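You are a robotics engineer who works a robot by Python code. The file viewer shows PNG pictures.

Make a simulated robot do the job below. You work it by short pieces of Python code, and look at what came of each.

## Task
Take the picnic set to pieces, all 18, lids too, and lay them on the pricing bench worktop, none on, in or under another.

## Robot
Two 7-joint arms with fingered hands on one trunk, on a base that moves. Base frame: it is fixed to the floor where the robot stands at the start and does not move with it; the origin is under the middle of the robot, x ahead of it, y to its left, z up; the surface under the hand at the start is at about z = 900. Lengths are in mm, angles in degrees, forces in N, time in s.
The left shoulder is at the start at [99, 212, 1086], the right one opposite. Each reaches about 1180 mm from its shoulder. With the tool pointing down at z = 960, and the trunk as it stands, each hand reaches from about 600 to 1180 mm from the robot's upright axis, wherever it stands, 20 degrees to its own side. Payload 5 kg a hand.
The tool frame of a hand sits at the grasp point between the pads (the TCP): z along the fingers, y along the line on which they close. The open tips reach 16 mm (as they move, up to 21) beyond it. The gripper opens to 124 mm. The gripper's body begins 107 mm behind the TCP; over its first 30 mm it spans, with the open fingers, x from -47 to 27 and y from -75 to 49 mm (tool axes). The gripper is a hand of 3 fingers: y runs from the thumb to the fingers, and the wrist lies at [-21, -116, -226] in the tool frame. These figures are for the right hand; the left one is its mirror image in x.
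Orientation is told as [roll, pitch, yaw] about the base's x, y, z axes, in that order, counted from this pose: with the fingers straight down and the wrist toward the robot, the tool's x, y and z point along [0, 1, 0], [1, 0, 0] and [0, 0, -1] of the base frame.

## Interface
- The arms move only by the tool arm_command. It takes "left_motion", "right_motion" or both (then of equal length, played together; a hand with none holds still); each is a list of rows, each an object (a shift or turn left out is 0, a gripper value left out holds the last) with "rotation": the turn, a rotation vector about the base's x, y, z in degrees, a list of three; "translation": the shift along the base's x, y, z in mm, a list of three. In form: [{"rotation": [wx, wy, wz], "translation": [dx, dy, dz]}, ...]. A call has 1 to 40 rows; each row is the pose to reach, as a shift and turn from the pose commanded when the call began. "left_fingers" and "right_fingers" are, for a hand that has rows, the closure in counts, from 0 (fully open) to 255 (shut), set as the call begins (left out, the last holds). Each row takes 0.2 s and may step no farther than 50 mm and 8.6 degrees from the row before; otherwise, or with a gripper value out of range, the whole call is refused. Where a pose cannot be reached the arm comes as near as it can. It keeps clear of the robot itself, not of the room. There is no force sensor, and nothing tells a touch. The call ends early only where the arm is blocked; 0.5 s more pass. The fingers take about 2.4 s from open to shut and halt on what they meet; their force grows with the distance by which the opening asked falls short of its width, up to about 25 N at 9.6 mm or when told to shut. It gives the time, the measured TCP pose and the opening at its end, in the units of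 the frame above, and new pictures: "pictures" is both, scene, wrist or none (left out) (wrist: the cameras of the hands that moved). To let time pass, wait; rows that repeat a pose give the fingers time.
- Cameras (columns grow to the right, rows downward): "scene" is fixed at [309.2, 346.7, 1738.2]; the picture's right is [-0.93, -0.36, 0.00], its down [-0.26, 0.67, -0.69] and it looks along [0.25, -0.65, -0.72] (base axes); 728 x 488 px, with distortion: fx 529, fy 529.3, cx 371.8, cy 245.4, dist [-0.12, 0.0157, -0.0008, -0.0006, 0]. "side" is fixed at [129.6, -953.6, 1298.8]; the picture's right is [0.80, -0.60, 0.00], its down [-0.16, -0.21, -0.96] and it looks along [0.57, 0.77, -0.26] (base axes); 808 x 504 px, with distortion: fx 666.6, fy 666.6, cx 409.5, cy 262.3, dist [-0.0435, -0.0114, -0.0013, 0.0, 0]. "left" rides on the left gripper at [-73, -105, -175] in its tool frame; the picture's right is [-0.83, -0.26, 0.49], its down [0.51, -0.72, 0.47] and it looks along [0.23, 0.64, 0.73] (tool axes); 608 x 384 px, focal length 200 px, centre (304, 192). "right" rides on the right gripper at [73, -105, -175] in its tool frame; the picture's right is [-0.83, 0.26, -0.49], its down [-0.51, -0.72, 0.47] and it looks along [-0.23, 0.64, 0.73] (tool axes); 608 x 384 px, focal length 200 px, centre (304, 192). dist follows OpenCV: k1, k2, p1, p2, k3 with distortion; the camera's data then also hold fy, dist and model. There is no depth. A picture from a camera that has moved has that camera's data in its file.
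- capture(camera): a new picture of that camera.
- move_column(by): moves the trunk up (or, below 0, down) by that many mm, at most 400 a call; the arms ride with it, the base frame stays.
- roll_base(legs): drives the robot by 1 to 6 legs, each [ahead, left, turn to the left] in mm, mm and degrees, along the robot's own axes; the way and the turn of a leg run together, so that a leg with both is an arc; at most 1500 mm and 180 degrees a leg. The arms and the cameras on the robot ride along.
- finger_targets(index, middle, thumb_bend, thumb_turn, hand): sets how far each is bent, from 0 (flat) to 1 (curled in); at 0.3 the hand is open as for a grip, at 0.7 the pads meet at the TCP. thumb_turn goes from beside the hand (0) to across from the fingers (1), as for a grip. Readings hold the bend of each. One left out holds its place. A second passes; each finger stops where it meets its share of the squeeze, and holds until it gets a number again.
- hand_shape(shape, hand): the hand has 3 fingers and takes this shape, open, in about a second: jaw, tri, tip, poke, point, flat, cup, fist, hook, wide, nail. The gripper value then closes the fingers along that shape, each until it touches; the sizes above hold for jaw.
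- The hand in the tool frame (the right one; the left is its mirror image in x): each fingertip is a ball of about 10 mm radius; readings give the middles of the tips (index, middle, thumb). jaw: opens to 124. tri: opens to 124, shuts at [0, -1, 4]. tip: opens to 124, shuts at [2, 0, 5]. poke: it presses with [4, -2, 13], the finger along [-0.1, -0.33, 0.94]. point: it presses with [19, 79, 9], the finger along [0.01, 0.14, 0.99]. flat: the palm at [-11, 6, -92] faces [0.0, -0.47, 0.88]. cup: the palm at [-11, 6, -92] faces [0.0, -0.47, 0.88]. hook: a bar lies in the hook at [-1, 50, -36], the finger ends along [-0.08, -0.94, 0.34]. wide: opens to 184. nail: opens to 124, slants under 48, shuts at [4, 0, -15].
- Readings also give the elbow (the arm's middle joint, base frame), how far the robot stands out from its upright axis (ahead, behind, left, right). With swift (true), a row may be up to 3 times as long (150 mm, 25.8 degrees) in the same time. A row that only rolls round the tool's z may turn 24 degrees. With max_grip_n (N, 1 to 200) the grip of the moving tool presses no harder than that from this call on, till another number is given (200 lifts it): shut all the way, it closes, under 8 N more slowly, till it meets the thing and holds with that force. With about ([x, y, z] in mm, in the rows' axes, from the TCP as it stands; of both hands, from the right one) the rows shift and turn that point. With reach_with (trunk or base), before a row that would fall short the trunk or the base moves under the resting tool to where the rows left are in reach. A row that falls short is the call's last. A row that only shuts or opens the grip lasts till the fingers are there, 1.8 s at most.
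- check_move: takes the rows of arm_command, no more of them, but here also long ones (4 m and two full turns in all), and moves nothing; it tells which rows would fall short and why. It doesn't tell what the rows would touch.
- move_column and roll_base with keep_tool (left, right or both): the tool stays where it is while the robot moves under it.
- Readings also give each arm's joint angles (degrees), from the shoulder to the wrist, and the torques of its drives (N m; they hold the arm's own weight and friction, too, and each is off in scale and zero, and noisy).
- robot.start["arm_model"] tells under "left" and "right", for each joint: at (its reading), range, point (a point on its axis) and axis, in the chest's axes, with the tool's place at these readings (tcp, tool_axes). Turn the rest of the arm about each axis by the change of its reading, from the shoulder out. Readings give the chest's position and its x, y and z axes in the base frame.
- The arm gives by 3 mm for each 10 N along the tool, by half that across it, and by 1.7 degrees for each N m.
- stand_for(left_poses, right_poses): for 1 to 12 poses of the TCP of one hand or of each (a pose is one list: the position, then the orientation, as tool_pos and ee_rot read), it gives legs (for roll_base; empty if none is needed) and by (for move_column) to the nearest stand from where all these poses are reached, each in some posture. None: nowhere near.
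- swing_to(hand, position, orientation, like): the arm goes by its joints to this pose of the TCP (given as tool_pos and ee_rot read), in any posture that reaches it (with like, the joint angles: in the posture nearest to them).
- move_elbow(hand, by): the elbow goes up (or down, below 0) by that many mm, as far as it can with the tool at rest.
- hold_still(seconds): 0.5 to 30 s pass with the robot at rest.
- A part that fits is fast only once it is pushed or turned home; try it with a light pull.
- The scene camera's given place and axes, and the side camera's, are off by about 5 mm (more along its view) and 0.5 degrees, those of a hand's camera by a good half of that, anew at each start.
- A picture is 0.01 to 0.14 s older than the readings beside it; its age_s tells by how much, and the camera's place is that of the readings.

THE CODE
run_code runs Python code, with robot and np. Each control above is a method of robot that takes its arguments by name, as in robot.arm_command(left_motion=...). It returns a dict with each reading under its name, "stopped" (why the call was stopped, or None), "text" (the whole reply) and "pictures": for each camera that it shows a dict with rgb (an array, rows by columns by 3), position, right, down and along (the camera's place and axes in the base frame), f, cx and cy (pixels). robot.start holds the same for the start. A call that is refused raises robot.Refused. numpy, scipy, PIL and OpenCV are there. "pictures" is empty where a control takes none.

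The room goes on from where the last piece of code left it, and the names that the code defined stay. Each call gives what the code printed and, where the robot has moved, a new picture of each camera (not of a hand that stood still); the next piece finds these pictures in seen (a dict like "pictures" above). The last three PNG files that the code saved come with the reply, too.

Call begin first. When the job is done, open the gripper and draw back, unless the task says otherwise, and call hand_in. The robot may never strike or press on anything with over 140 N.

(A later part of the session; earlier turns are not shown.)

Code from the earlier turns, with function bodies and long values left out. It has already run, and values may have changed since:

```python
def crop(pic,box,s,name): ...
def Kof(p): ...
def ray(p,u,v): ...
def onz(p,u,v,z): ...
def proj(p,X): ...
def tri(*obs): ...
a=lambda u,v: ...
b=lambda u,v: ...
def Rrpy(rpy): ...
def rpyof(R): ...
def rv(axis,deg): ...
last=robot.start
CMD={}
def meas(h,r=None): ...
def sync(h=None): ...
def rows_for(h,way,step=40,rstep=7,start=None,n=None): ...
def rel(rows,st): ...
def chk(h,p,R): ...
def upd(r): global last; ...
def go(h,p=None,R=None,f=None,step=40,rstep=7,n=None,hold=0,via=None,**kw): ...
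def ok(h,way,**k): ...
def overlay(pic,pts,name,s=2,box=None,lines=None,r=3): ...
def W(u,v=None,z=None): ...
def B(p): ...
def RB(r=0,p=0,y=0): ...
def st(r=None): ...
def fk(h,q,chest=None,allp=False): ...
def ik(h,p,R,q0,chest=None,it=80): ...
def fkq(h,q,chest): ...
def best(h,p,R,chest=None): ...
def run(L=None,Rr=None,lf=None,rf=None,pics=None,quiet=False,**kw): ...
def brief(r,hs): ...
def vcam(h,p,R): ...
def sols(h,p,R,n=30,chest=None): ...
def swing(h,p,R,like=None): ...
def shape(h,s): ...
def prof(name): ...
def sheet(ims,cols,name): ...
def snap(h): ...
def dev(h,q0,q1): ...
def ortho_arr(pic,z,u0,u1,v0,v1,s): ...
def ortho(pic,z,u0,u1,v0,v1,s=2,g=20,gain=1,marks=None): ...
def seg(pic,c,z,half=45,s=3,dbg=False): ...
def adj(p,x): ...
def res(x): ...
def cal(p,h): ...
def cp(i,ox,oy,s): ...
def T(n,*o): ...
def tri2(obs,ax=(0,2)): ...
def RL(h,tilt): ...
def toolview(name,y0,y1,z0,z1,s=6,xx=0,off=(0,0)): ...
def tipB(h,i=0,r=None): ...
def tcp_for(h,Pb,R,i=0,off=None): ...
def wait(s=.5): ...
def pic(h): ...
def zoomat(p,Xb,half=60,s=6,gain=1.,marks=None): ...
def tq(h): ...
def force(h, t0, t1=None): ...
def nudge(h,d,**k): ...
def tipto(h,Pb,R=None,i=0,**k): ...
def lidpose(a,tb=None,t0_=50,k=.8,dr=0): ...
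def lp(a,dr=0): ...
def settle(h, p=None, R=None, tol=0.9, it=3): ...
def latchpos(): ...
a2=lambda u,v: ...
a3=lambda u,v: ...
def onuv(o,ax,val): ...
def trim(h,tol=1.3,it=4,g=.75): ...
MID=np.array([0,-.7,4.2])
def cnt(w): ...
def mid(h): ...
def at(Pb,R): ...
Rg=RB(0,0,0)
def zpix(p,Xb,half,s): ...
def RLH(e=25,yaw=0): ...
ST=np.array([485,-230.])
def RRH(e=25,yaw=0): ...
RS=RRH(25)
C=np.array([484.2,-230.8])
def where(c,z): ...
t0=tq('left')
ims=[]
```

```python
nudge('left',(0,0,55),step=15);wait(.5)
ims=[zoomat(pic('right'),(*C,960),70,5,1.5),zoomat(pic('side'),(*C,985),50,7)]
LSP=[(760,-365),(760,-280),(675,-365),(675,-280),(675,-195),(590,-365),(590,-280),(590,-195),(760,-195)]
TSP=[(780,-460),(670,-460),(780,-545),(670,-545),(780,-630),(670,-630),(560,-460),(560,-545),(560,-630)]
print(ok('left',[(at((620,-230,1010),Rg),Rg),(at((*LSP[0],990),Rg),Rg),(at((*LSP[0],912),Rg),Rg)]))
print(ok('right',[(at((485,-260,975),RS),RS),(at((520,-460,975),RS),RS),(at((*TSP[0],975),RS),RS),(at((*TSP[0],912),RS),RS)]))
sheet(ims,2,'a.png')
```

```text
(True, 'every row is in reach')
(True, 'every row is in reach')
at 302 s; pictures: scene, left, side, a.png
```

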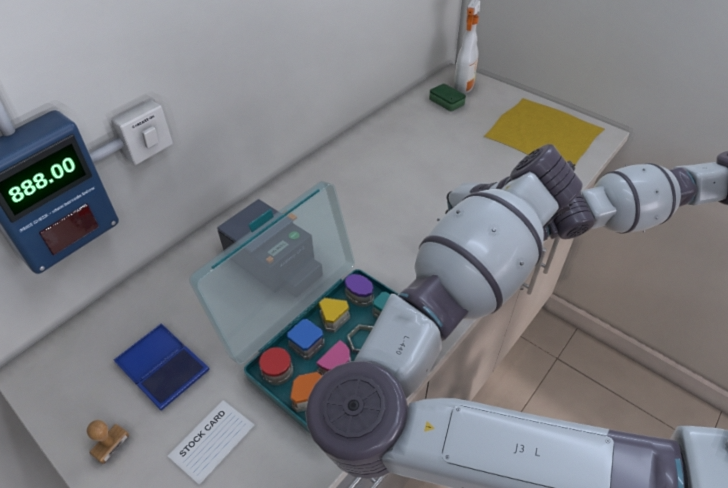

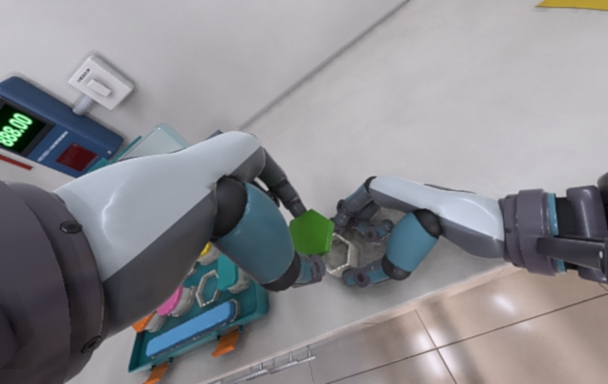

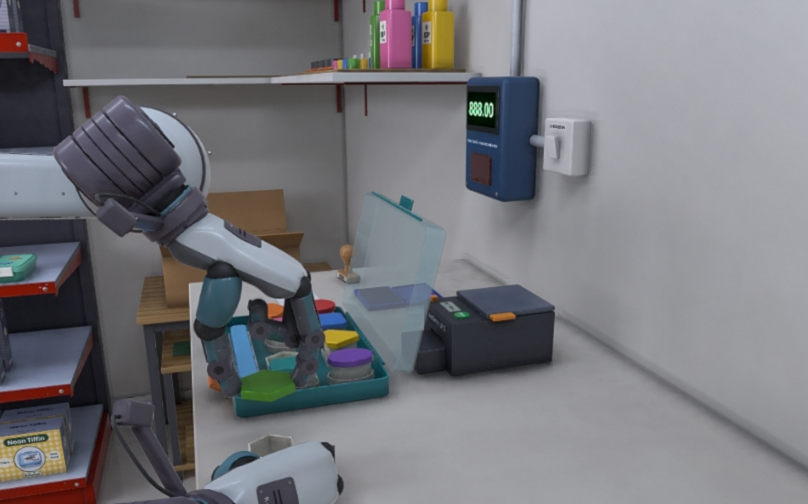

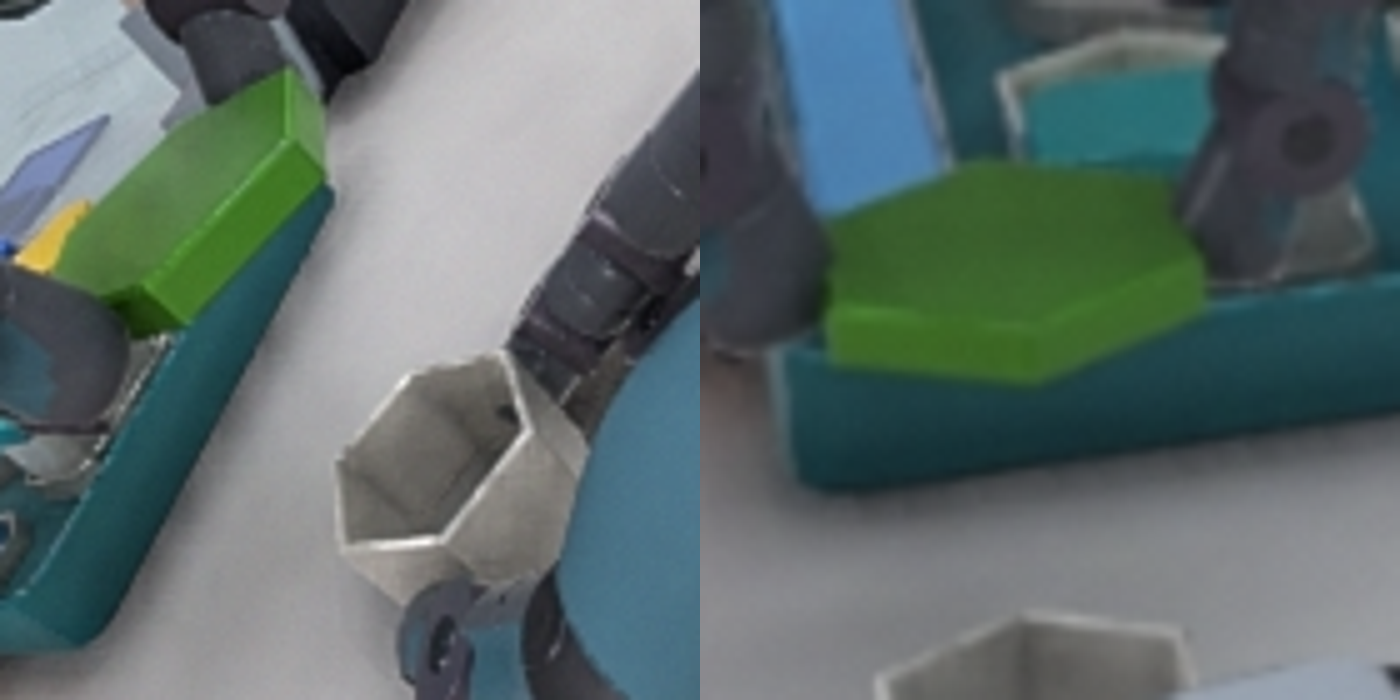

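```python
def lower(h,zmin,d=1.5,Fmax=2.5,verbose=False):
    t0=tq(h);e0=(meas(h)[0]-CMD[h][0])[2]
    while True:
        zc=B(CMD[h][0]+CMD[h][1]@MID)[2]
        if zc<=zmin+.01:break
        nudge(h,(0,0,-min(d,zc-zmin)),hold=1);F=force(h,t0)
        if verbose:print('  ',mid(h),F)
        if F[2]>Fmax:break
    return mid(h),F
def release(h,w):
    go(h,f=cnt(w),hold=1,quiet=True)
    for k in range(3):
        if last[h+'_width']>w-3:break
        go(h,hold=2,quiet=True)
    return last[h+'_width']
def lay_lid(spot,R=None,w=52):
    R=CMD['left'][1] if R is None else R
    go('left',at((*spot,922),R),R,via=[(at((spot[0],spot[1],975),R),R)],step=25,hold=1,quiet=True)
    go('left',at((*spot,916),R),R,hold=1,quiet=True)
    print('lid down',*lower('left',908))
    release('left',w+9)
    nudge('left',(0,0,70),step=18)
go('left',at((620,-260,1000),Rg),Rg,max_grip_n=12,quiet=True)
lay_lid(LSP[0])
ims=[zoomat(pic('left'),(*LSP[0],905),55,6)]
go('left',at((500,-20,1060),Rg),Rg,via=[(at((600,-230,1050),Rg),Rg)])
def stand_tin(spot,w=47):
    R=CMD['right'][1]
    nudge('right',(0,0,55),step=18,max_grip_n=12)
    go('right',at((*spot,965),R),R,via=[(at((500,spot[1]-10,968),R),R)],step=35,quiet=True)
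    go('right',at((*spot,919),R),R,step=12,hold=2,quiet=True)
    print('tin down',*lower('right',909))
    release('right',w+12)
    nudge('right',(0,-55,22),step=15)
    nudge('right',(0,0,45),step=25)
stand_tin(TSP[0])
ims+=[zoomat(pic('right'),(*TSP[0],915),55,6,1.4)];sheet(ims,2,'a.png');st()
```

```text
lid down [ 756.9 -365.2  912. ] [0.8 0.2 3.4]
  !! left pos err [-2.4  1.8  2.8]
  !! left pos err [-2.7  1.8  2.6]
left B[ 499.8  -20.1 1065.6] [-0.2 -0.3 -0. ] w=62.3 |  t 315.6 
tin down [ 778.6 -459.7  913.5] [1.9 1.4 5.7]
left B [ 500.3  -19.7 1067.2] rpy [ 0.   0.  -0.1] w 62.3 q [111.6, 53.4, -68.2, 128.0, 60.1, -92.8, 68.5] elb [ 234.   400.3 1174.8]
right B [ 780.1 -518.5  977. ] rpy [64.8 -0.1 -0. ] w 60.5 q [89.2, 50.0, -52.8, 61.0, 129.5, -49.6, 4.2] elb [ 220.2 -734.6 1056. ]
at 331 s; pictures: scene, right, left, side, a.png
```

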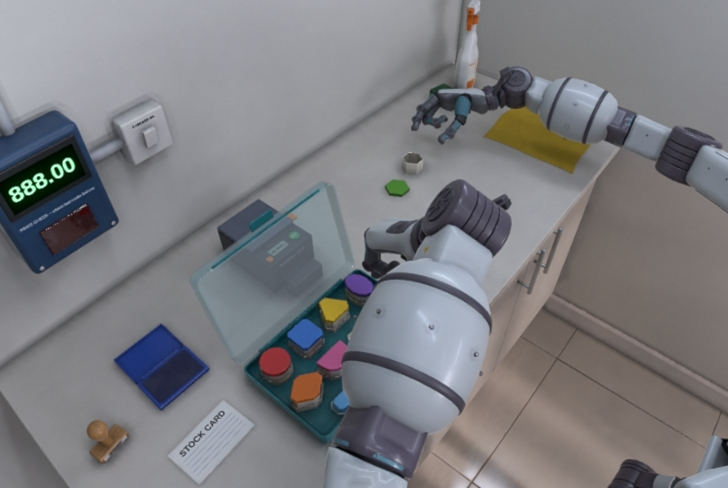

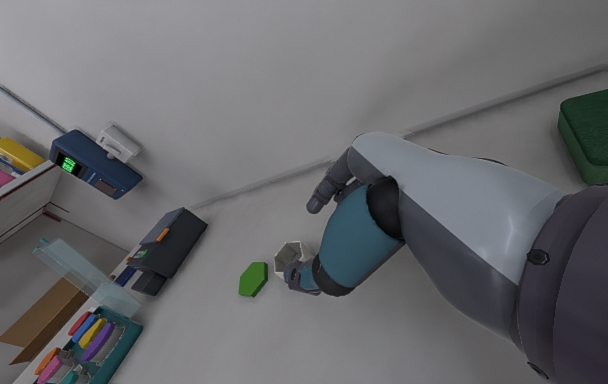

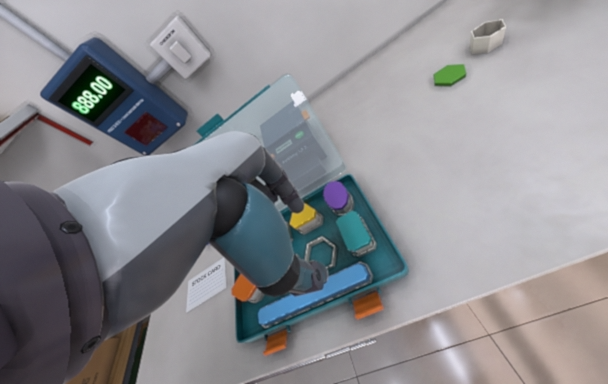

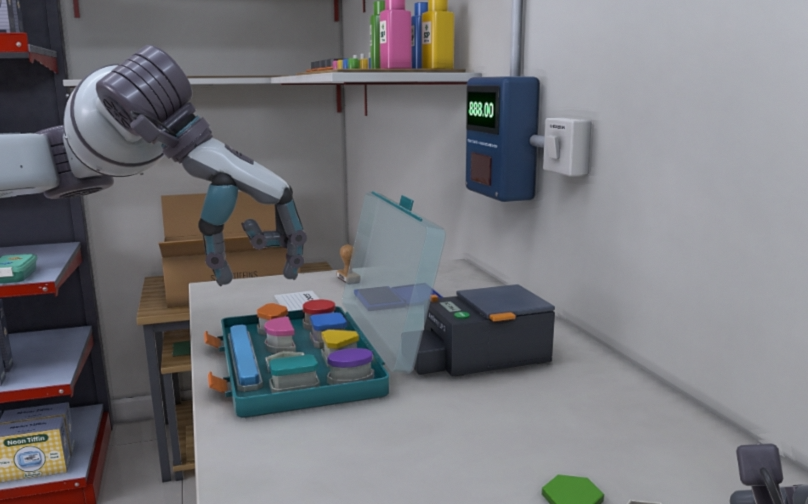

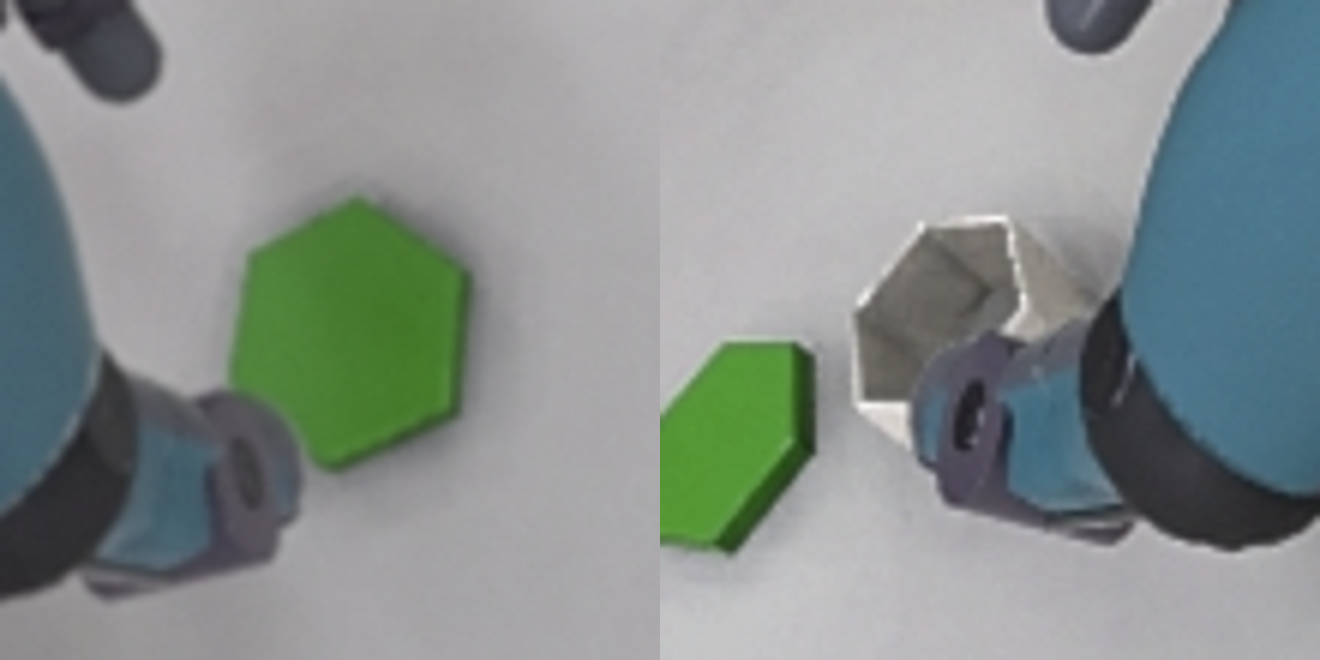

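```python
def elb(h): return B(last[h+'_elbow'])
def lift_elbow(h,z):
    d=z-elb(h)[2]
    if d>15:
        upd(robot.move_elbow(hand=h,by=float(d)));wait(.5);sync(h)
def right_wait():
    go('right',at((485,-330,945),RS),RS,via=[(at((500,B(CMD['right'][0])[1],985),RS),RS),(at((485,-340,985),RS),RS)],quiet=True)
    lift_elbow('right',1150)
def fetch(c,w,yaw=0,z=948,open_=6):
    R=RB(0,0,yaw)
    go('left',at((c[0],c[1],1000),R),R,f=cnt(w+open_),via=[(at((min(c[0],560),c[1],1030),R),R)],quiet=True,max_grip_n=14)
    go('left',at((c[0],c[1],966),R),R,step=15,hold=2,quiet=True);print('above',trim('left'),tipB('left',0),tipB('left',2),last['left_width'])
    ims=[zoomat(pic('left'),(*c,950),55,4)]
    t0=tq('left')
    go('left',at((c[0],c[1],z),R),R,step=5,hold=1,quiet=True);F=force('left',t0)
    e=(meas('left')[0]-CMD['left'][0])[2]
    print('down',mid('left'),F)
    if F[2]>4: raise RuntimeError('touch on the way down')
    if abs(e)>.9: nudge('left',(0,0,-e*.8),hold=1)
    go('left',f=255,hold=3,quiet=True);print('shut',mid('left'),last['left_width'],last['left_fingertips'])
    ims+=[zoomat(pic('left'),(*c,950),55,4)]
    if last['left_width']<w-9: raise RuntimeError('no grip')
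    t0=tq('left');nudge('left',(0,0,16),n=4);F=force('left',t0)
    if F[2]<-3.5: raise RuntimeError('stuck '+str(F))
    nudge('left',(0,0,54),step=15);print('lifted',last['left_width'])
    return ims
def to_station():
    p0=mid('left')
    go('left',at((*ST,990),Rg),Rg,via=[(at((min(p0[0],540),p0[1],1025),CMD['left'][1]),CMD['left'][1]),(at((500,-150,1025),Rg),Rg)],step=35,quiet=True)
    go('left',at((*ST,941),Rg),Rg,step=15,hold=2,quiet=True);trim('left')
    print('station',*lower('left',931,Fmax=1.8),last['left_width'])
right_wait();st()
ims=fetch((531.8,95.3),40.5)
to_station()
ims+=[zoomat(pic('right'),(*ST,925),55,4,1.5)];sheet(ims,3,'a.png');st()
```

```text
left B [ 500.4  -19.9 1067.1] rpy [ 0.   0.  -0.1] w 62.3 q [111.3, 53.4, -68.4, 128.0, 59.9, -92.6, 68.6] elb [ 231.3  403.6 1175.6]
right B [ 483.1 -333.3  947.5] rpy [65.  -0.1  0.1] w 60.3 q [94.5, 76.3, -87.2, 122.8, 90.1, -5.2, 56.7] elb [  60.5 -841.2 1149.3]
above [-0.5 -1.  -0.8] [566.2  93.4 964.4] [496.5  94.2 966.1] 47.8
down [530.8  95.7 947.5] [ 1.7 -0.1 -1.8]
shut [532.6  95.9 948.1] 35.9 [[-0.3, 28.2, 4.8], [12.9, -4.1, -66.9], [0.2, -26.7, 3.5]]
lifted 35.9
station [ 486.5 -231.2  936. ] [-0.2  0.4  2.6] 34.8
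left B [ 486.4 -230.5  940.5] rpy [ 0.1 -0.1 -0.1] w 34.8 q [105.6, 27.8, -80.2, 122.1, 43.3, -98.6, 86.2] elb [ 353.   229.2 1100.6]
right B [ 484.1 -333.9  946.9] rpy [65.  -0.1  0.1] w 60.3 q [96.9, 76.5, -89.2, 123.0, 90.1, -5.0, 57.2] elb [  63.4 -843.3 1148. ]
at 354 s; pictures: scene, right, left, side, a.png
```

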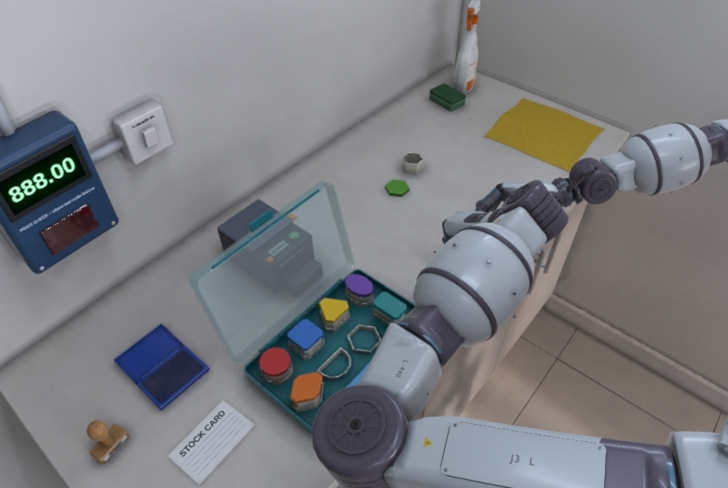

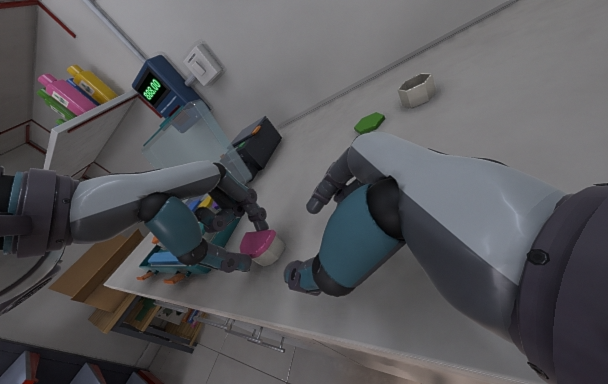

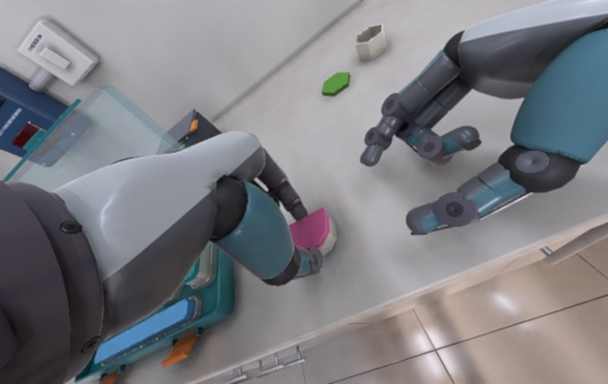

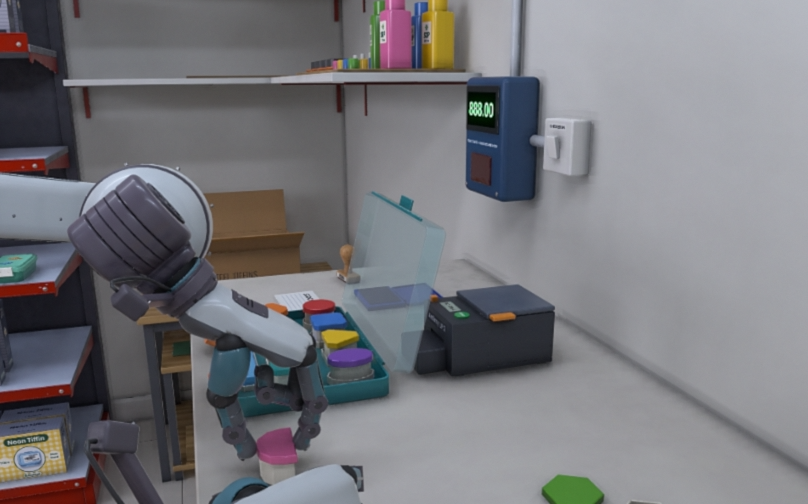

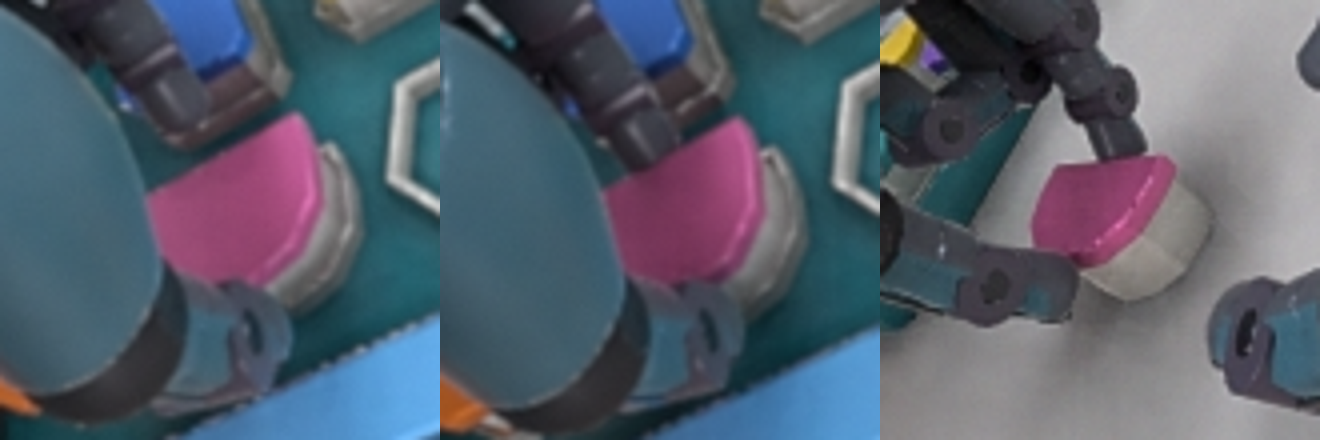

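```python
def grip_tin(w,b=3.5,z=913):
    m=mid('left')
    go('right',at((m[0],m[1]-55,916),RS),RS,f=cnt(w+9),step=20,hold=2,quiet=True,max_grip_n=18);trim('right')
    t0=tq('right')
    go('right',at((m[0],m[1]-b,z),RS),RS,step=9,hold=2,quiet=True);print('around',trim('right',it=2),mid('right'),force('right',t0),mid('left'))
    ims=[zoomat(pic('right'),(m[0],m[1],925),50,4,1.5)]
    go('right',f=255,hold=3,quiet=True);print('tin held',mid('right'),last['right_width'],last['left_width'])
    ims+=[zoomat(pic('right'),(m[0],m[1],925),50,4,1.5)]
    return ims
def pull():
    m=mid('left');w0=last['left_width'];ims=[]
    go('left',f=255,max_grip_n=20,hold=1,quiet=True);t0=tq('left');g0=mid('left')[2]-mid('right')[2]
    for i in range(9):
        nudge('left',(0,0,2.5),n=1);F=force('left',t0);gap=mid('left')[2]-mid('right')[2]-g0
        print('  pull',i,round(gap,1),F,last['left_width'],last['right_width'])
        if F[2]<-25 or last['left_width']<w0-6: raise RuntimeError('pull')
        if gap>11:break
    ims+=[zoomat(pic('right'),(m[0],m[1],930),50,4,1.5)]
    nudge('left',(0,0,50),step=15,max_grip_n=12)
    ims+=[zoomat(pic('right'),(m[0],m[1],955),66,400/132,1.5)]
    return ims
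ims=grip_tin(36)+pull();sheet(ims,4,'a.png')
```

```text
around [ 0.8 -0.5  0. ] [ 487.6 -234.7  912.5] [ 3.3  2.  -1.8] [ 485.9 -230.8  935.6]
tin held [ 486.3 -234.6  913.9] 26.8 36.4
  pull 0 2.5 [ 2.3 -0.1 -4.9] 35.8 26.9
  pull 1 2.0 [ 1.8 -1.1 -8.6] 34.0 26.9
  pull 2 9.8 [ 0.6 -0.4 -1.9] 33.3 26.8
  pull 3 10.6 [ 0.5 -0.5 -1.7] 34.2 26.8
  pull 4 12.3 [ 1.1 -0.5 -2.3] 34.2 26.8
at 366 s; pictures: scene, right, left, side, a.png
```

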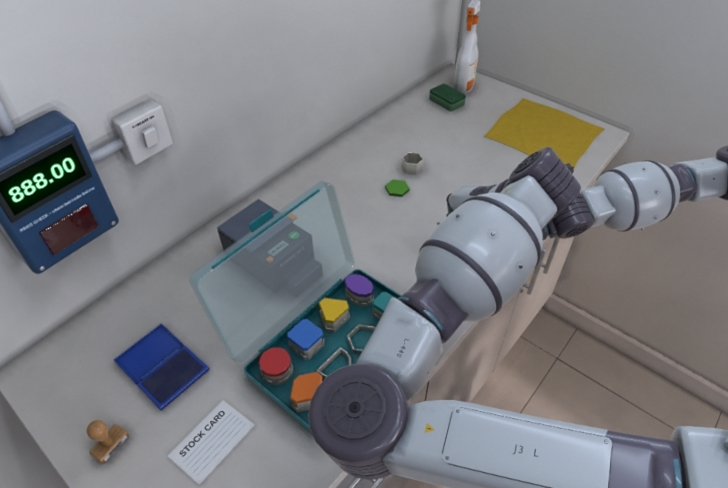

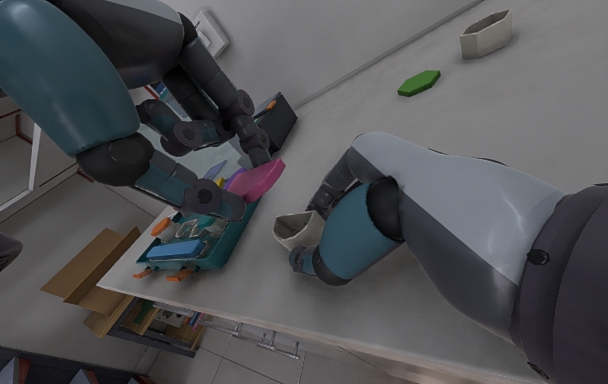

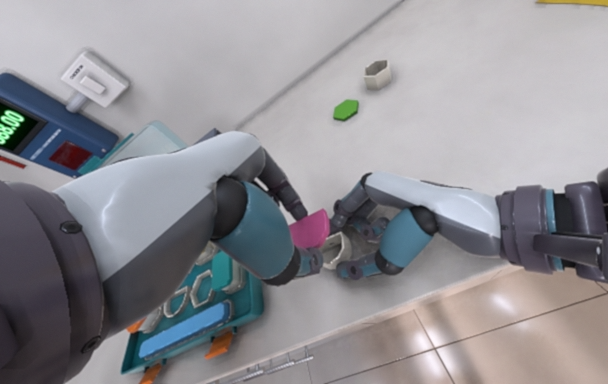

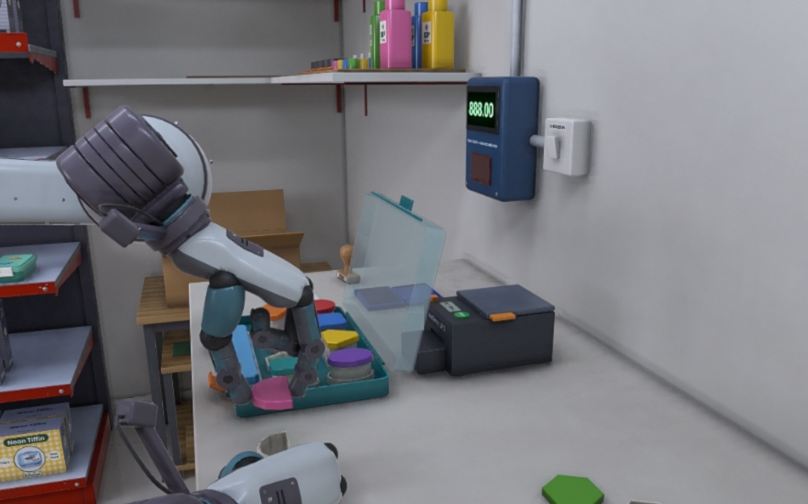

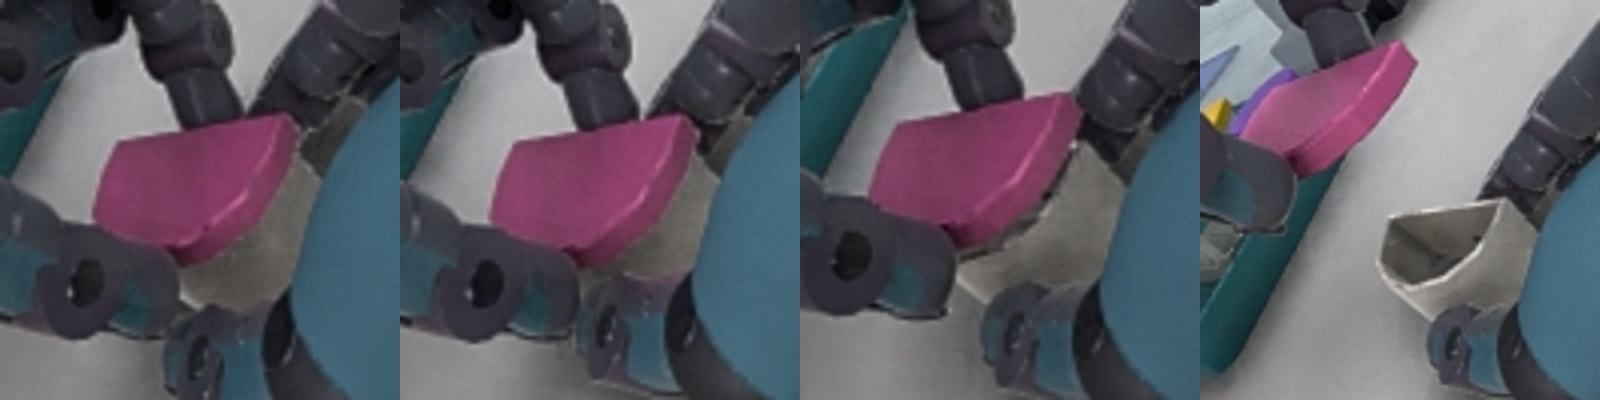

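```python
TSP=[(780,-460),(670,-460),(560,-460),(780,-545),(670,-545),(560,-545),(670,-630),(560,-630)]
def stand_tin(spot,w=47):
    R=CMD['right'][1]
    nudge('right',(0,0,55),step=18,max_grip_n=12)
    go('right',at((*spot,968),R),R,via=[(at((490,spot[1],968),R),R)],step=35,quiet=True)
    if elb('right')[2]<1115: lift_elbow('right',1140)
    go('right',at((*spot,919),R),R,step=12,hold=2,quiet=True)
    print('tin down',*lower('right',909,Fmax=2),'elbow',elb('right'))
    release('right',w+11)
    nudge('right',(0,-52,22),step=15)
    nudge('right',(0,0,45),step=25)
def finish(i,wl,wt):
    go('left',at((600,-250,1000),Rg),Rg,quiet=True)
    lay_lid(LSP[i],w=wl);sync('left')
    ims=[zoomat(pic('left'),(*LSP[i],905),55,4)]
    go('left',at((500,-20,1060),Rg),Rg,via=[(at((570,-230,1050),Rg),Rg)],quiet=True)
    lift_elbow('left',1210)
    stand_tin(TSP[i],wt)
    ims+=[zoomat(pic('right'),(*TSP[i],915),55,4,1.4)]
    right_wait()
    return ims
ims=finish(1,40.5,35)
ims+=fetch((608.8,95.2),51)
to_station()
ims+=[zoomat(pic('right'),(*ST,925),55,4,1.5)];sheet(ims,3,'a.png');st()
```

```text
lid down [ 761.5 -280.1  911.8] [-0.3  0.1  3.9]
  !! left pos err [3.5 1.7 1. ]
  !! right pos err [ 3.7 -0.2  2.3]
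tin down [ 672.5 -460.   913.7] [2.2 2.2 2. ] elbow [ 140.4 -794.2 1072.1]
  !! right pos err [ 4.  -0.1  1.4]
above [ 0.3 -0.8 -0.5] [648.4  95.  964. ] [569.8  94.6 966.7] 58.2
down [611.2  93.5 947.6] [ 1.   0.  -1.2]
shut [611.7  92.6 948.4] 45.4 [[-1.1, 32.5, 4.7], [12.4, -3.1, -67.0], [0.0, -32.4, 2.5]]
  !! left pos err [ 1.4 -3.2 -1.9]
lifted 45.4
station [ 485.5 -231.2  935.7] [ 0.6 -0.4  1.8] 45.4
left B [ 485.7 -230.6  939.3] rpy [-0.1  0.2  0.2] w 45.4 q [112.4, 28.3, -87.4, 121.9, 47.2, -94.0, 91.1] elb [ 359.9  231.6 1148.1]
right B [ 489.6 -334.1  947.9] rpy [65.4  0.3  0. ] w 46.5 q [95.1, 76.2, -87.0, 122.3, 94.7, -5.6, 53.0] elb [  65.  -842.2 1143.1]
at 422 s; pictures: scene, right, left, side, a.png
```

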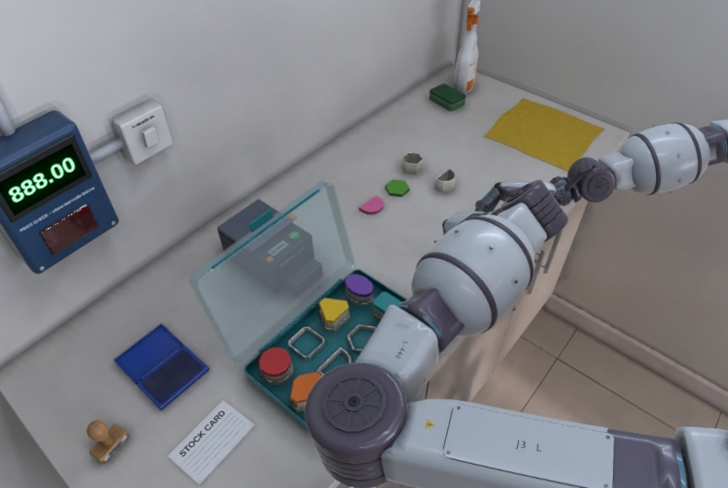

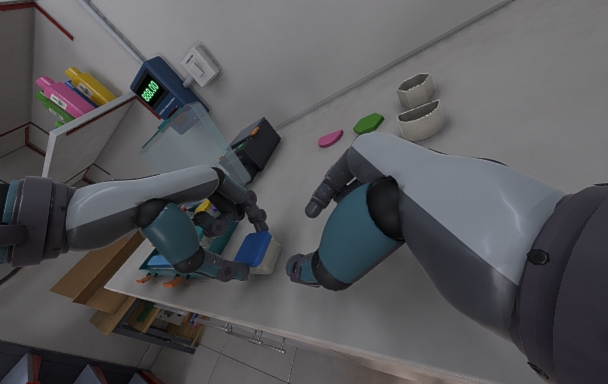

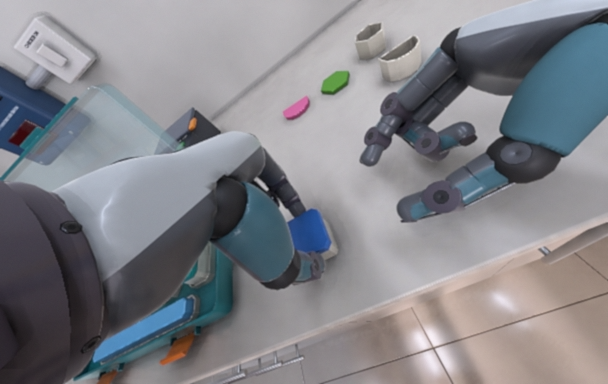

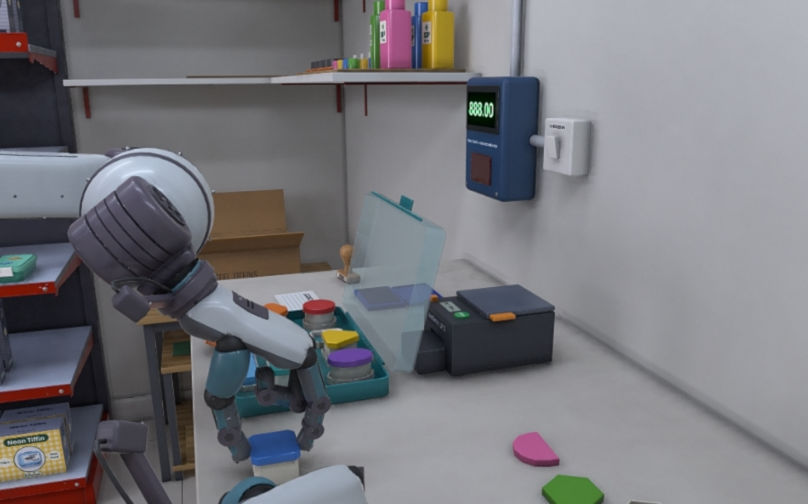

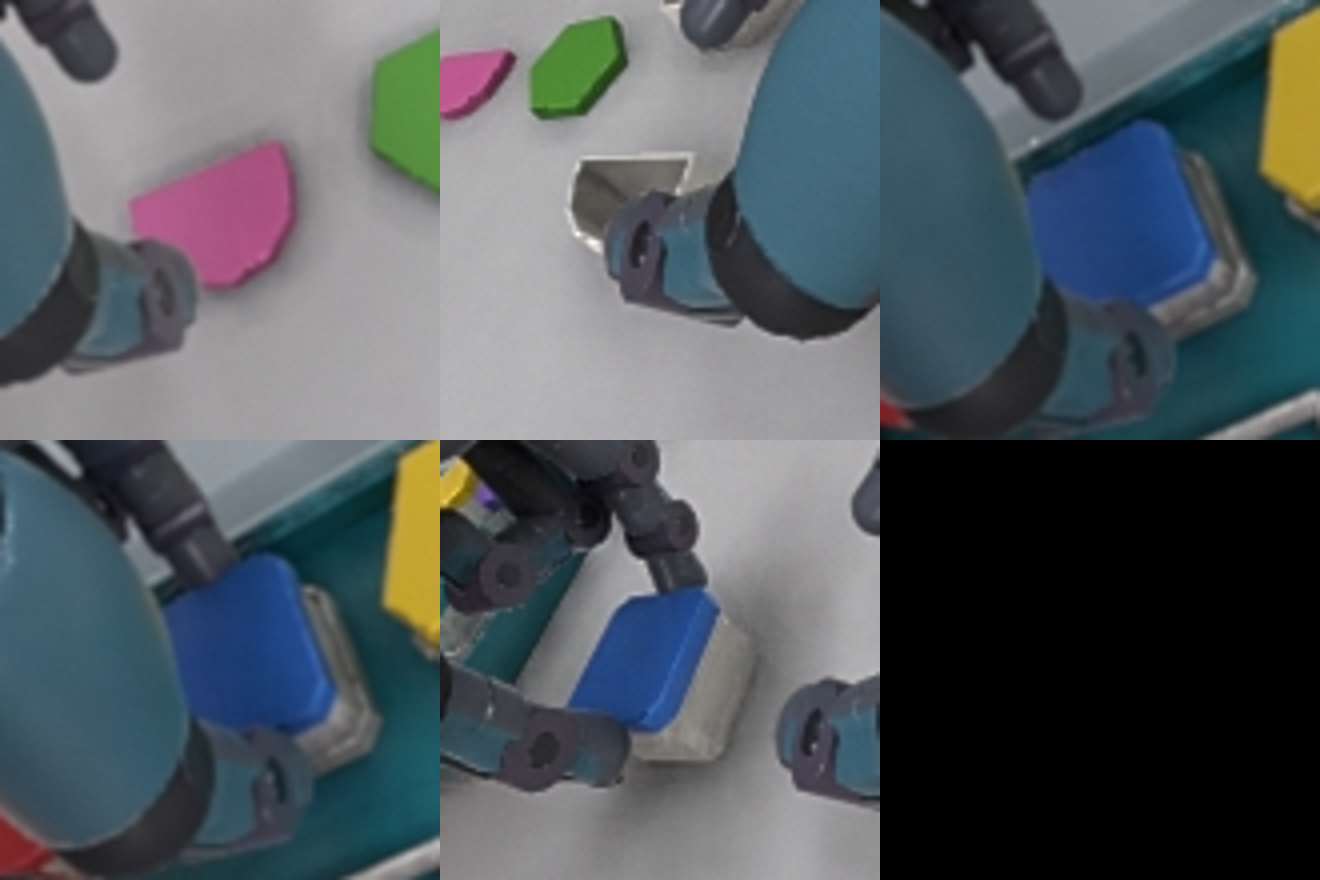

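```python
sync('right')
ims=grip_tin(46)+pull();sheet(ims,4,'a.png')
```

```text
around [-1.2  0.1 -0.4] [ 484.5 -235.   913. ] [ 2.3  1.3 -3. ] [ 486.  -230.6  935.2]
tin held [ 484.2 -234.8  912.3] 35.9 45.2
  pull 0 -3.0 [-0.2  0.5 -2.4] 44.8 36.0
  pull 1 0.6 [ 1.7 -1.  -7.5] 44.8 36.2
  pull 2 4.7 [ 1.5 -2.5 -5.1] 44.5 35.6
  pull 3 5.8 [ 1.4 -2.1 -4.6] 44.5 35.6
  pull 4 9.8 [ 1.5 -2.5 -4.3] 44.5 35.6
  pull 5 11.0 [ 1.8 -2.7 -5.8] 44.6 35.6
at 435 s; pictures: scene, right, left, side, a.png
```

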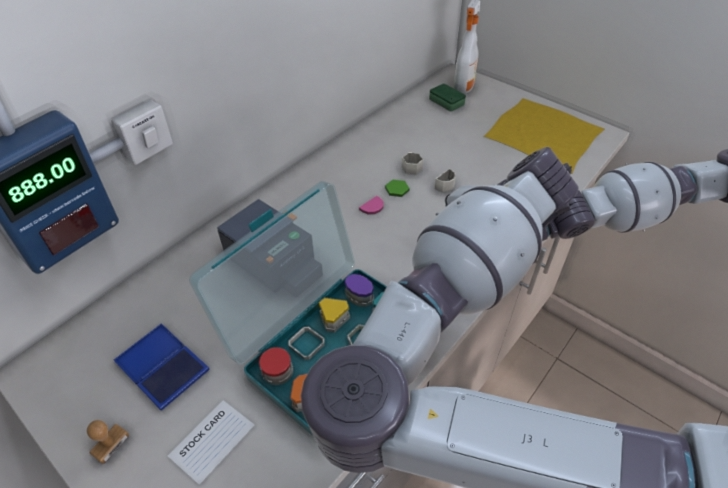

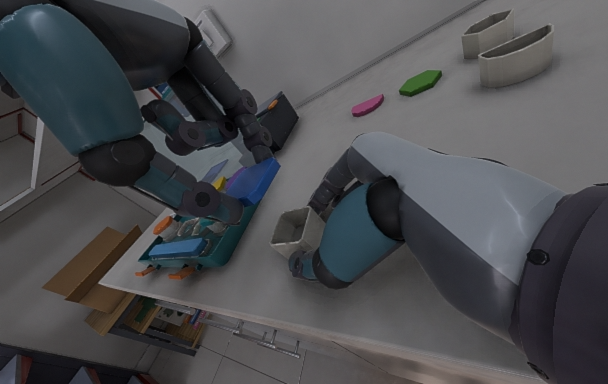

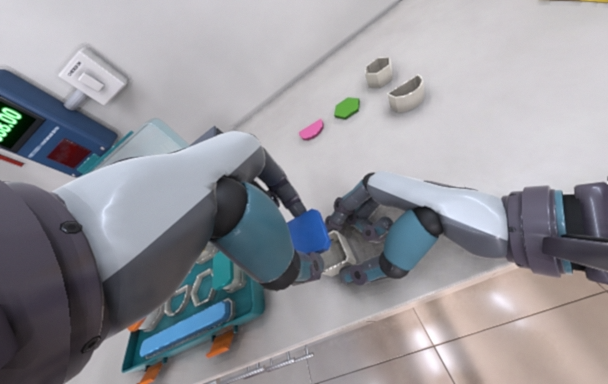

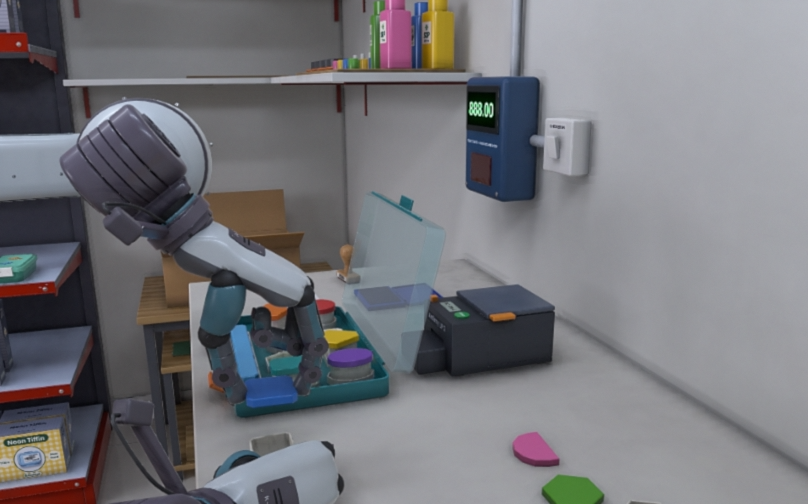

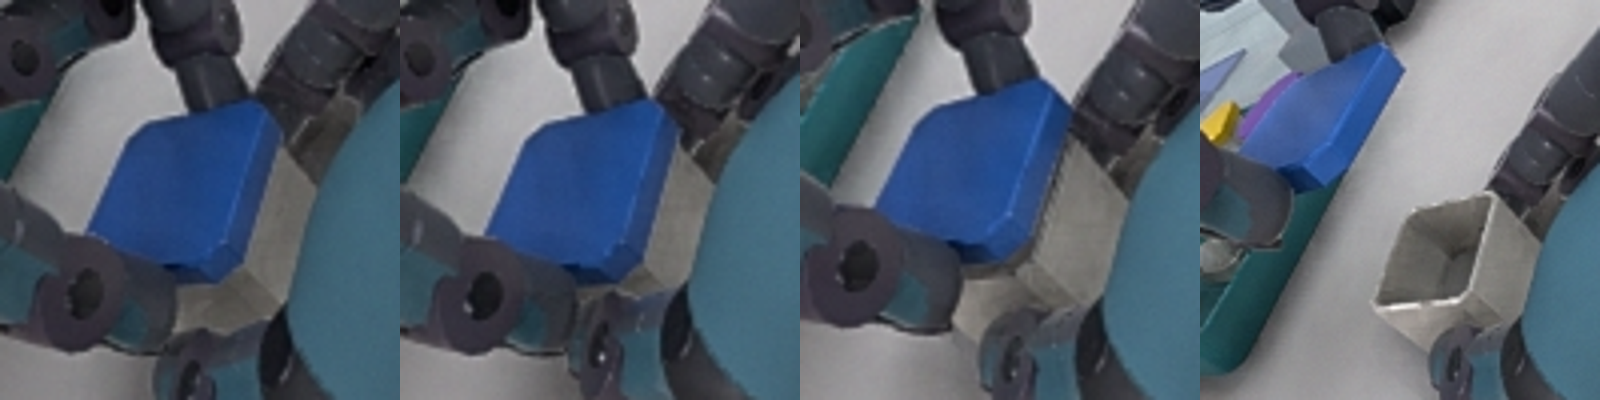

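```python
ims=finish(2,51,46)
ims+=fetch((532.6,169.3),45,yaw=-35,open_=8)
to_station()
ims+=[zoomat(pic('right'),(*ST,925),55,4,1.5)];sheet(ims,3,'a.png');st()
```

```text
lid down [ 676.2 -365.6  912.6] [ 0.  -0.   5.3]
tin down [ 558.2 -459.5  912. ] [0.2 0.1 4.6] elbow [  47.  -840.2 1105.2]
above [ 0.4 -0.4  0.6] [564.8 147.3 965.7] [502.5 190.7 966.4] 55.6
down [533.1 168.8 949.1] [-0.3 -0.4  0.1]
shut [531.  167.8 949. ] 42.3 [[-1.5, 30.1, 5.2], [13.3, -4.6, -68.0], [-0.5, -30.9, 3.3]]
  !! left pos err [ 0.3 -2.5  3.3]
lifted 42.1
station [ 484.2 -229.7  935.9] [-0.6  0.9  3.7] 43.0
left B [ 483.9 -229.5  940.1] rpy [ 0.4  0.1 -0.1] w 43.0 q [109.0, 28.1, -86.0, 121.6, 45.1, -95.0, 89.5] elb [ 355.7  229.1 1141.3]
right B [ 484.9 -331.3  944.9] rpy [65.  -0.1 -0.5] w 59.0 q [97.7, 75.6, -92.6, 122.3, 76.7, -3.2, 70.1] elb [  66.8 -841.7 1154.9]
at 487 s; pictures: scene, right, left, side, a.png
```

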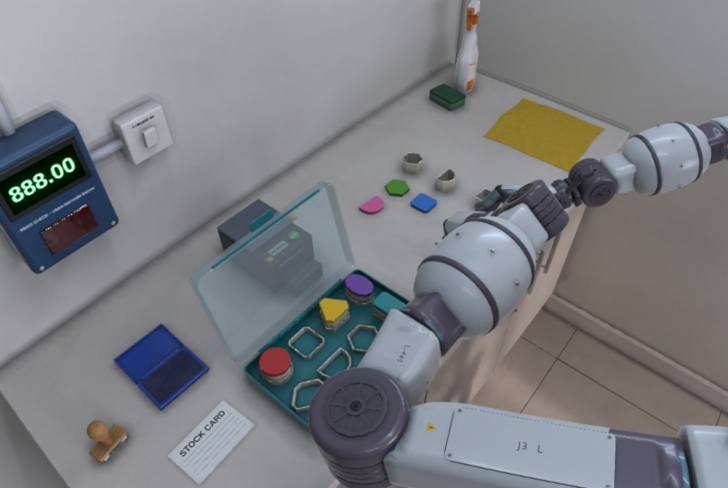

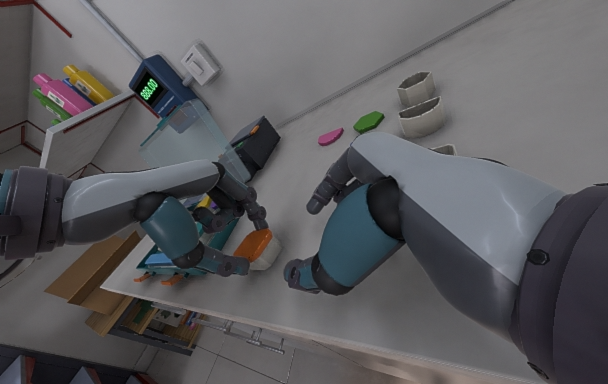

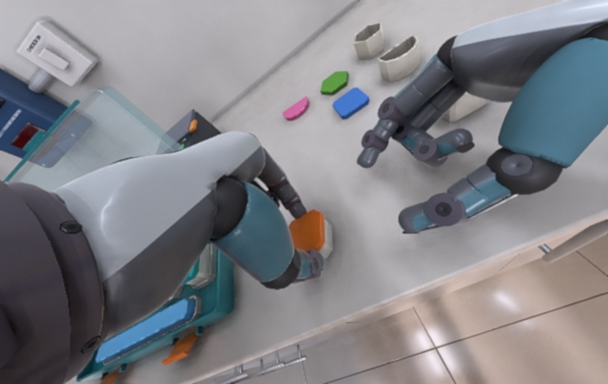

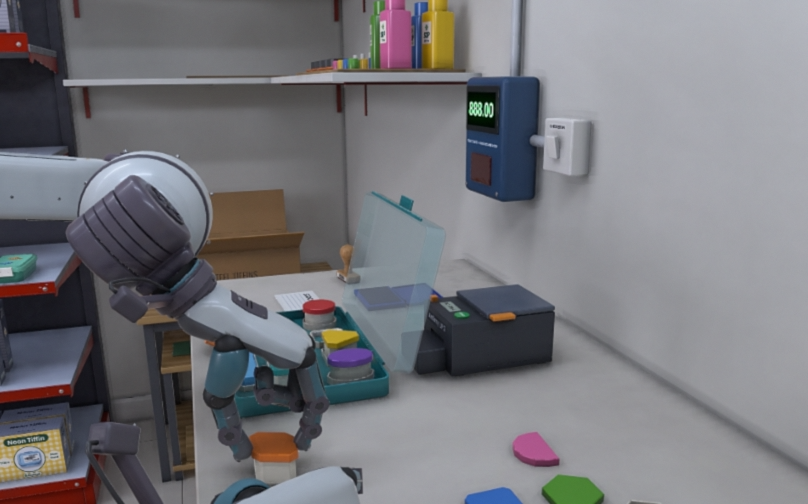

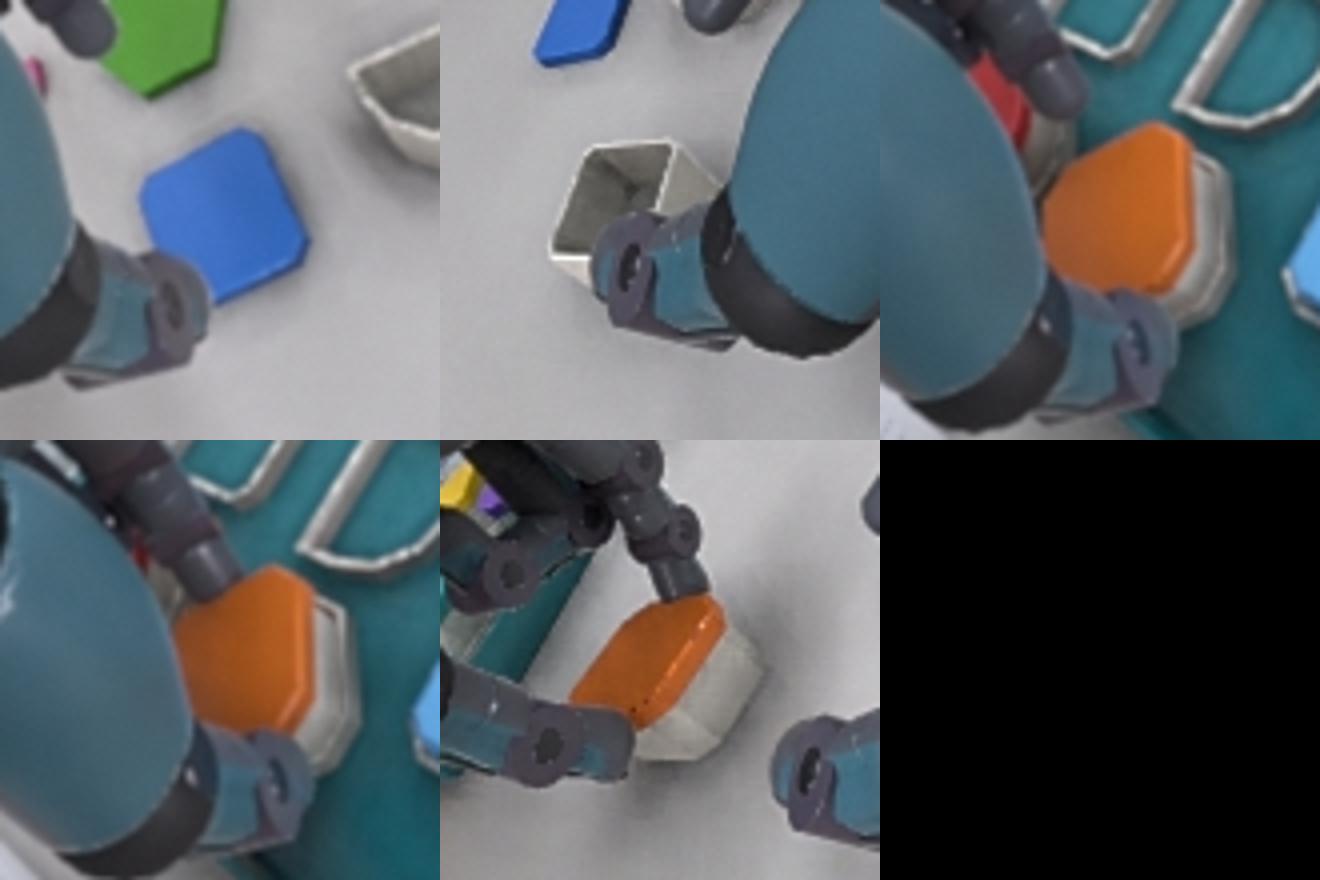

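```python
ims=grip_tin(42,b=3)+pull();sheet(ims,4,'a.png')
```

```text
around [-1.1 -0.6 -1. ] [ 483.3 -232.7  912.5] [ 2.5  0.7 -0.9] [ 485.  -230.6  936. ]
tin held [ 482.6 -233.5  912.1] 32.2 41.2
  pull 0 1.0 [ 0.6 -0.2 -5.6] 40.3 32.1
  pull 1 -0.8 [ 1.4 -1.1 -7.8] 40.5 32.5
  pull 2 1.8 [  2.   -1.1 -11. ] 40.4 33.4
  pull 3 9.5 [ 2.3 -2.  -5.7] 40.3 33.4
  pull 4 8.7 [ 2.6 -2.2 -5.6] 40.6 33.9
  pull 5 10.9 [ 1.7 -1.7 -4.7] 40.6 33.9
  pull 6 13.9 [ 2.2 -1.7 -4.7] 40.6 33.9
at 500 s; pictures: scene, right, left, side, a.png
```

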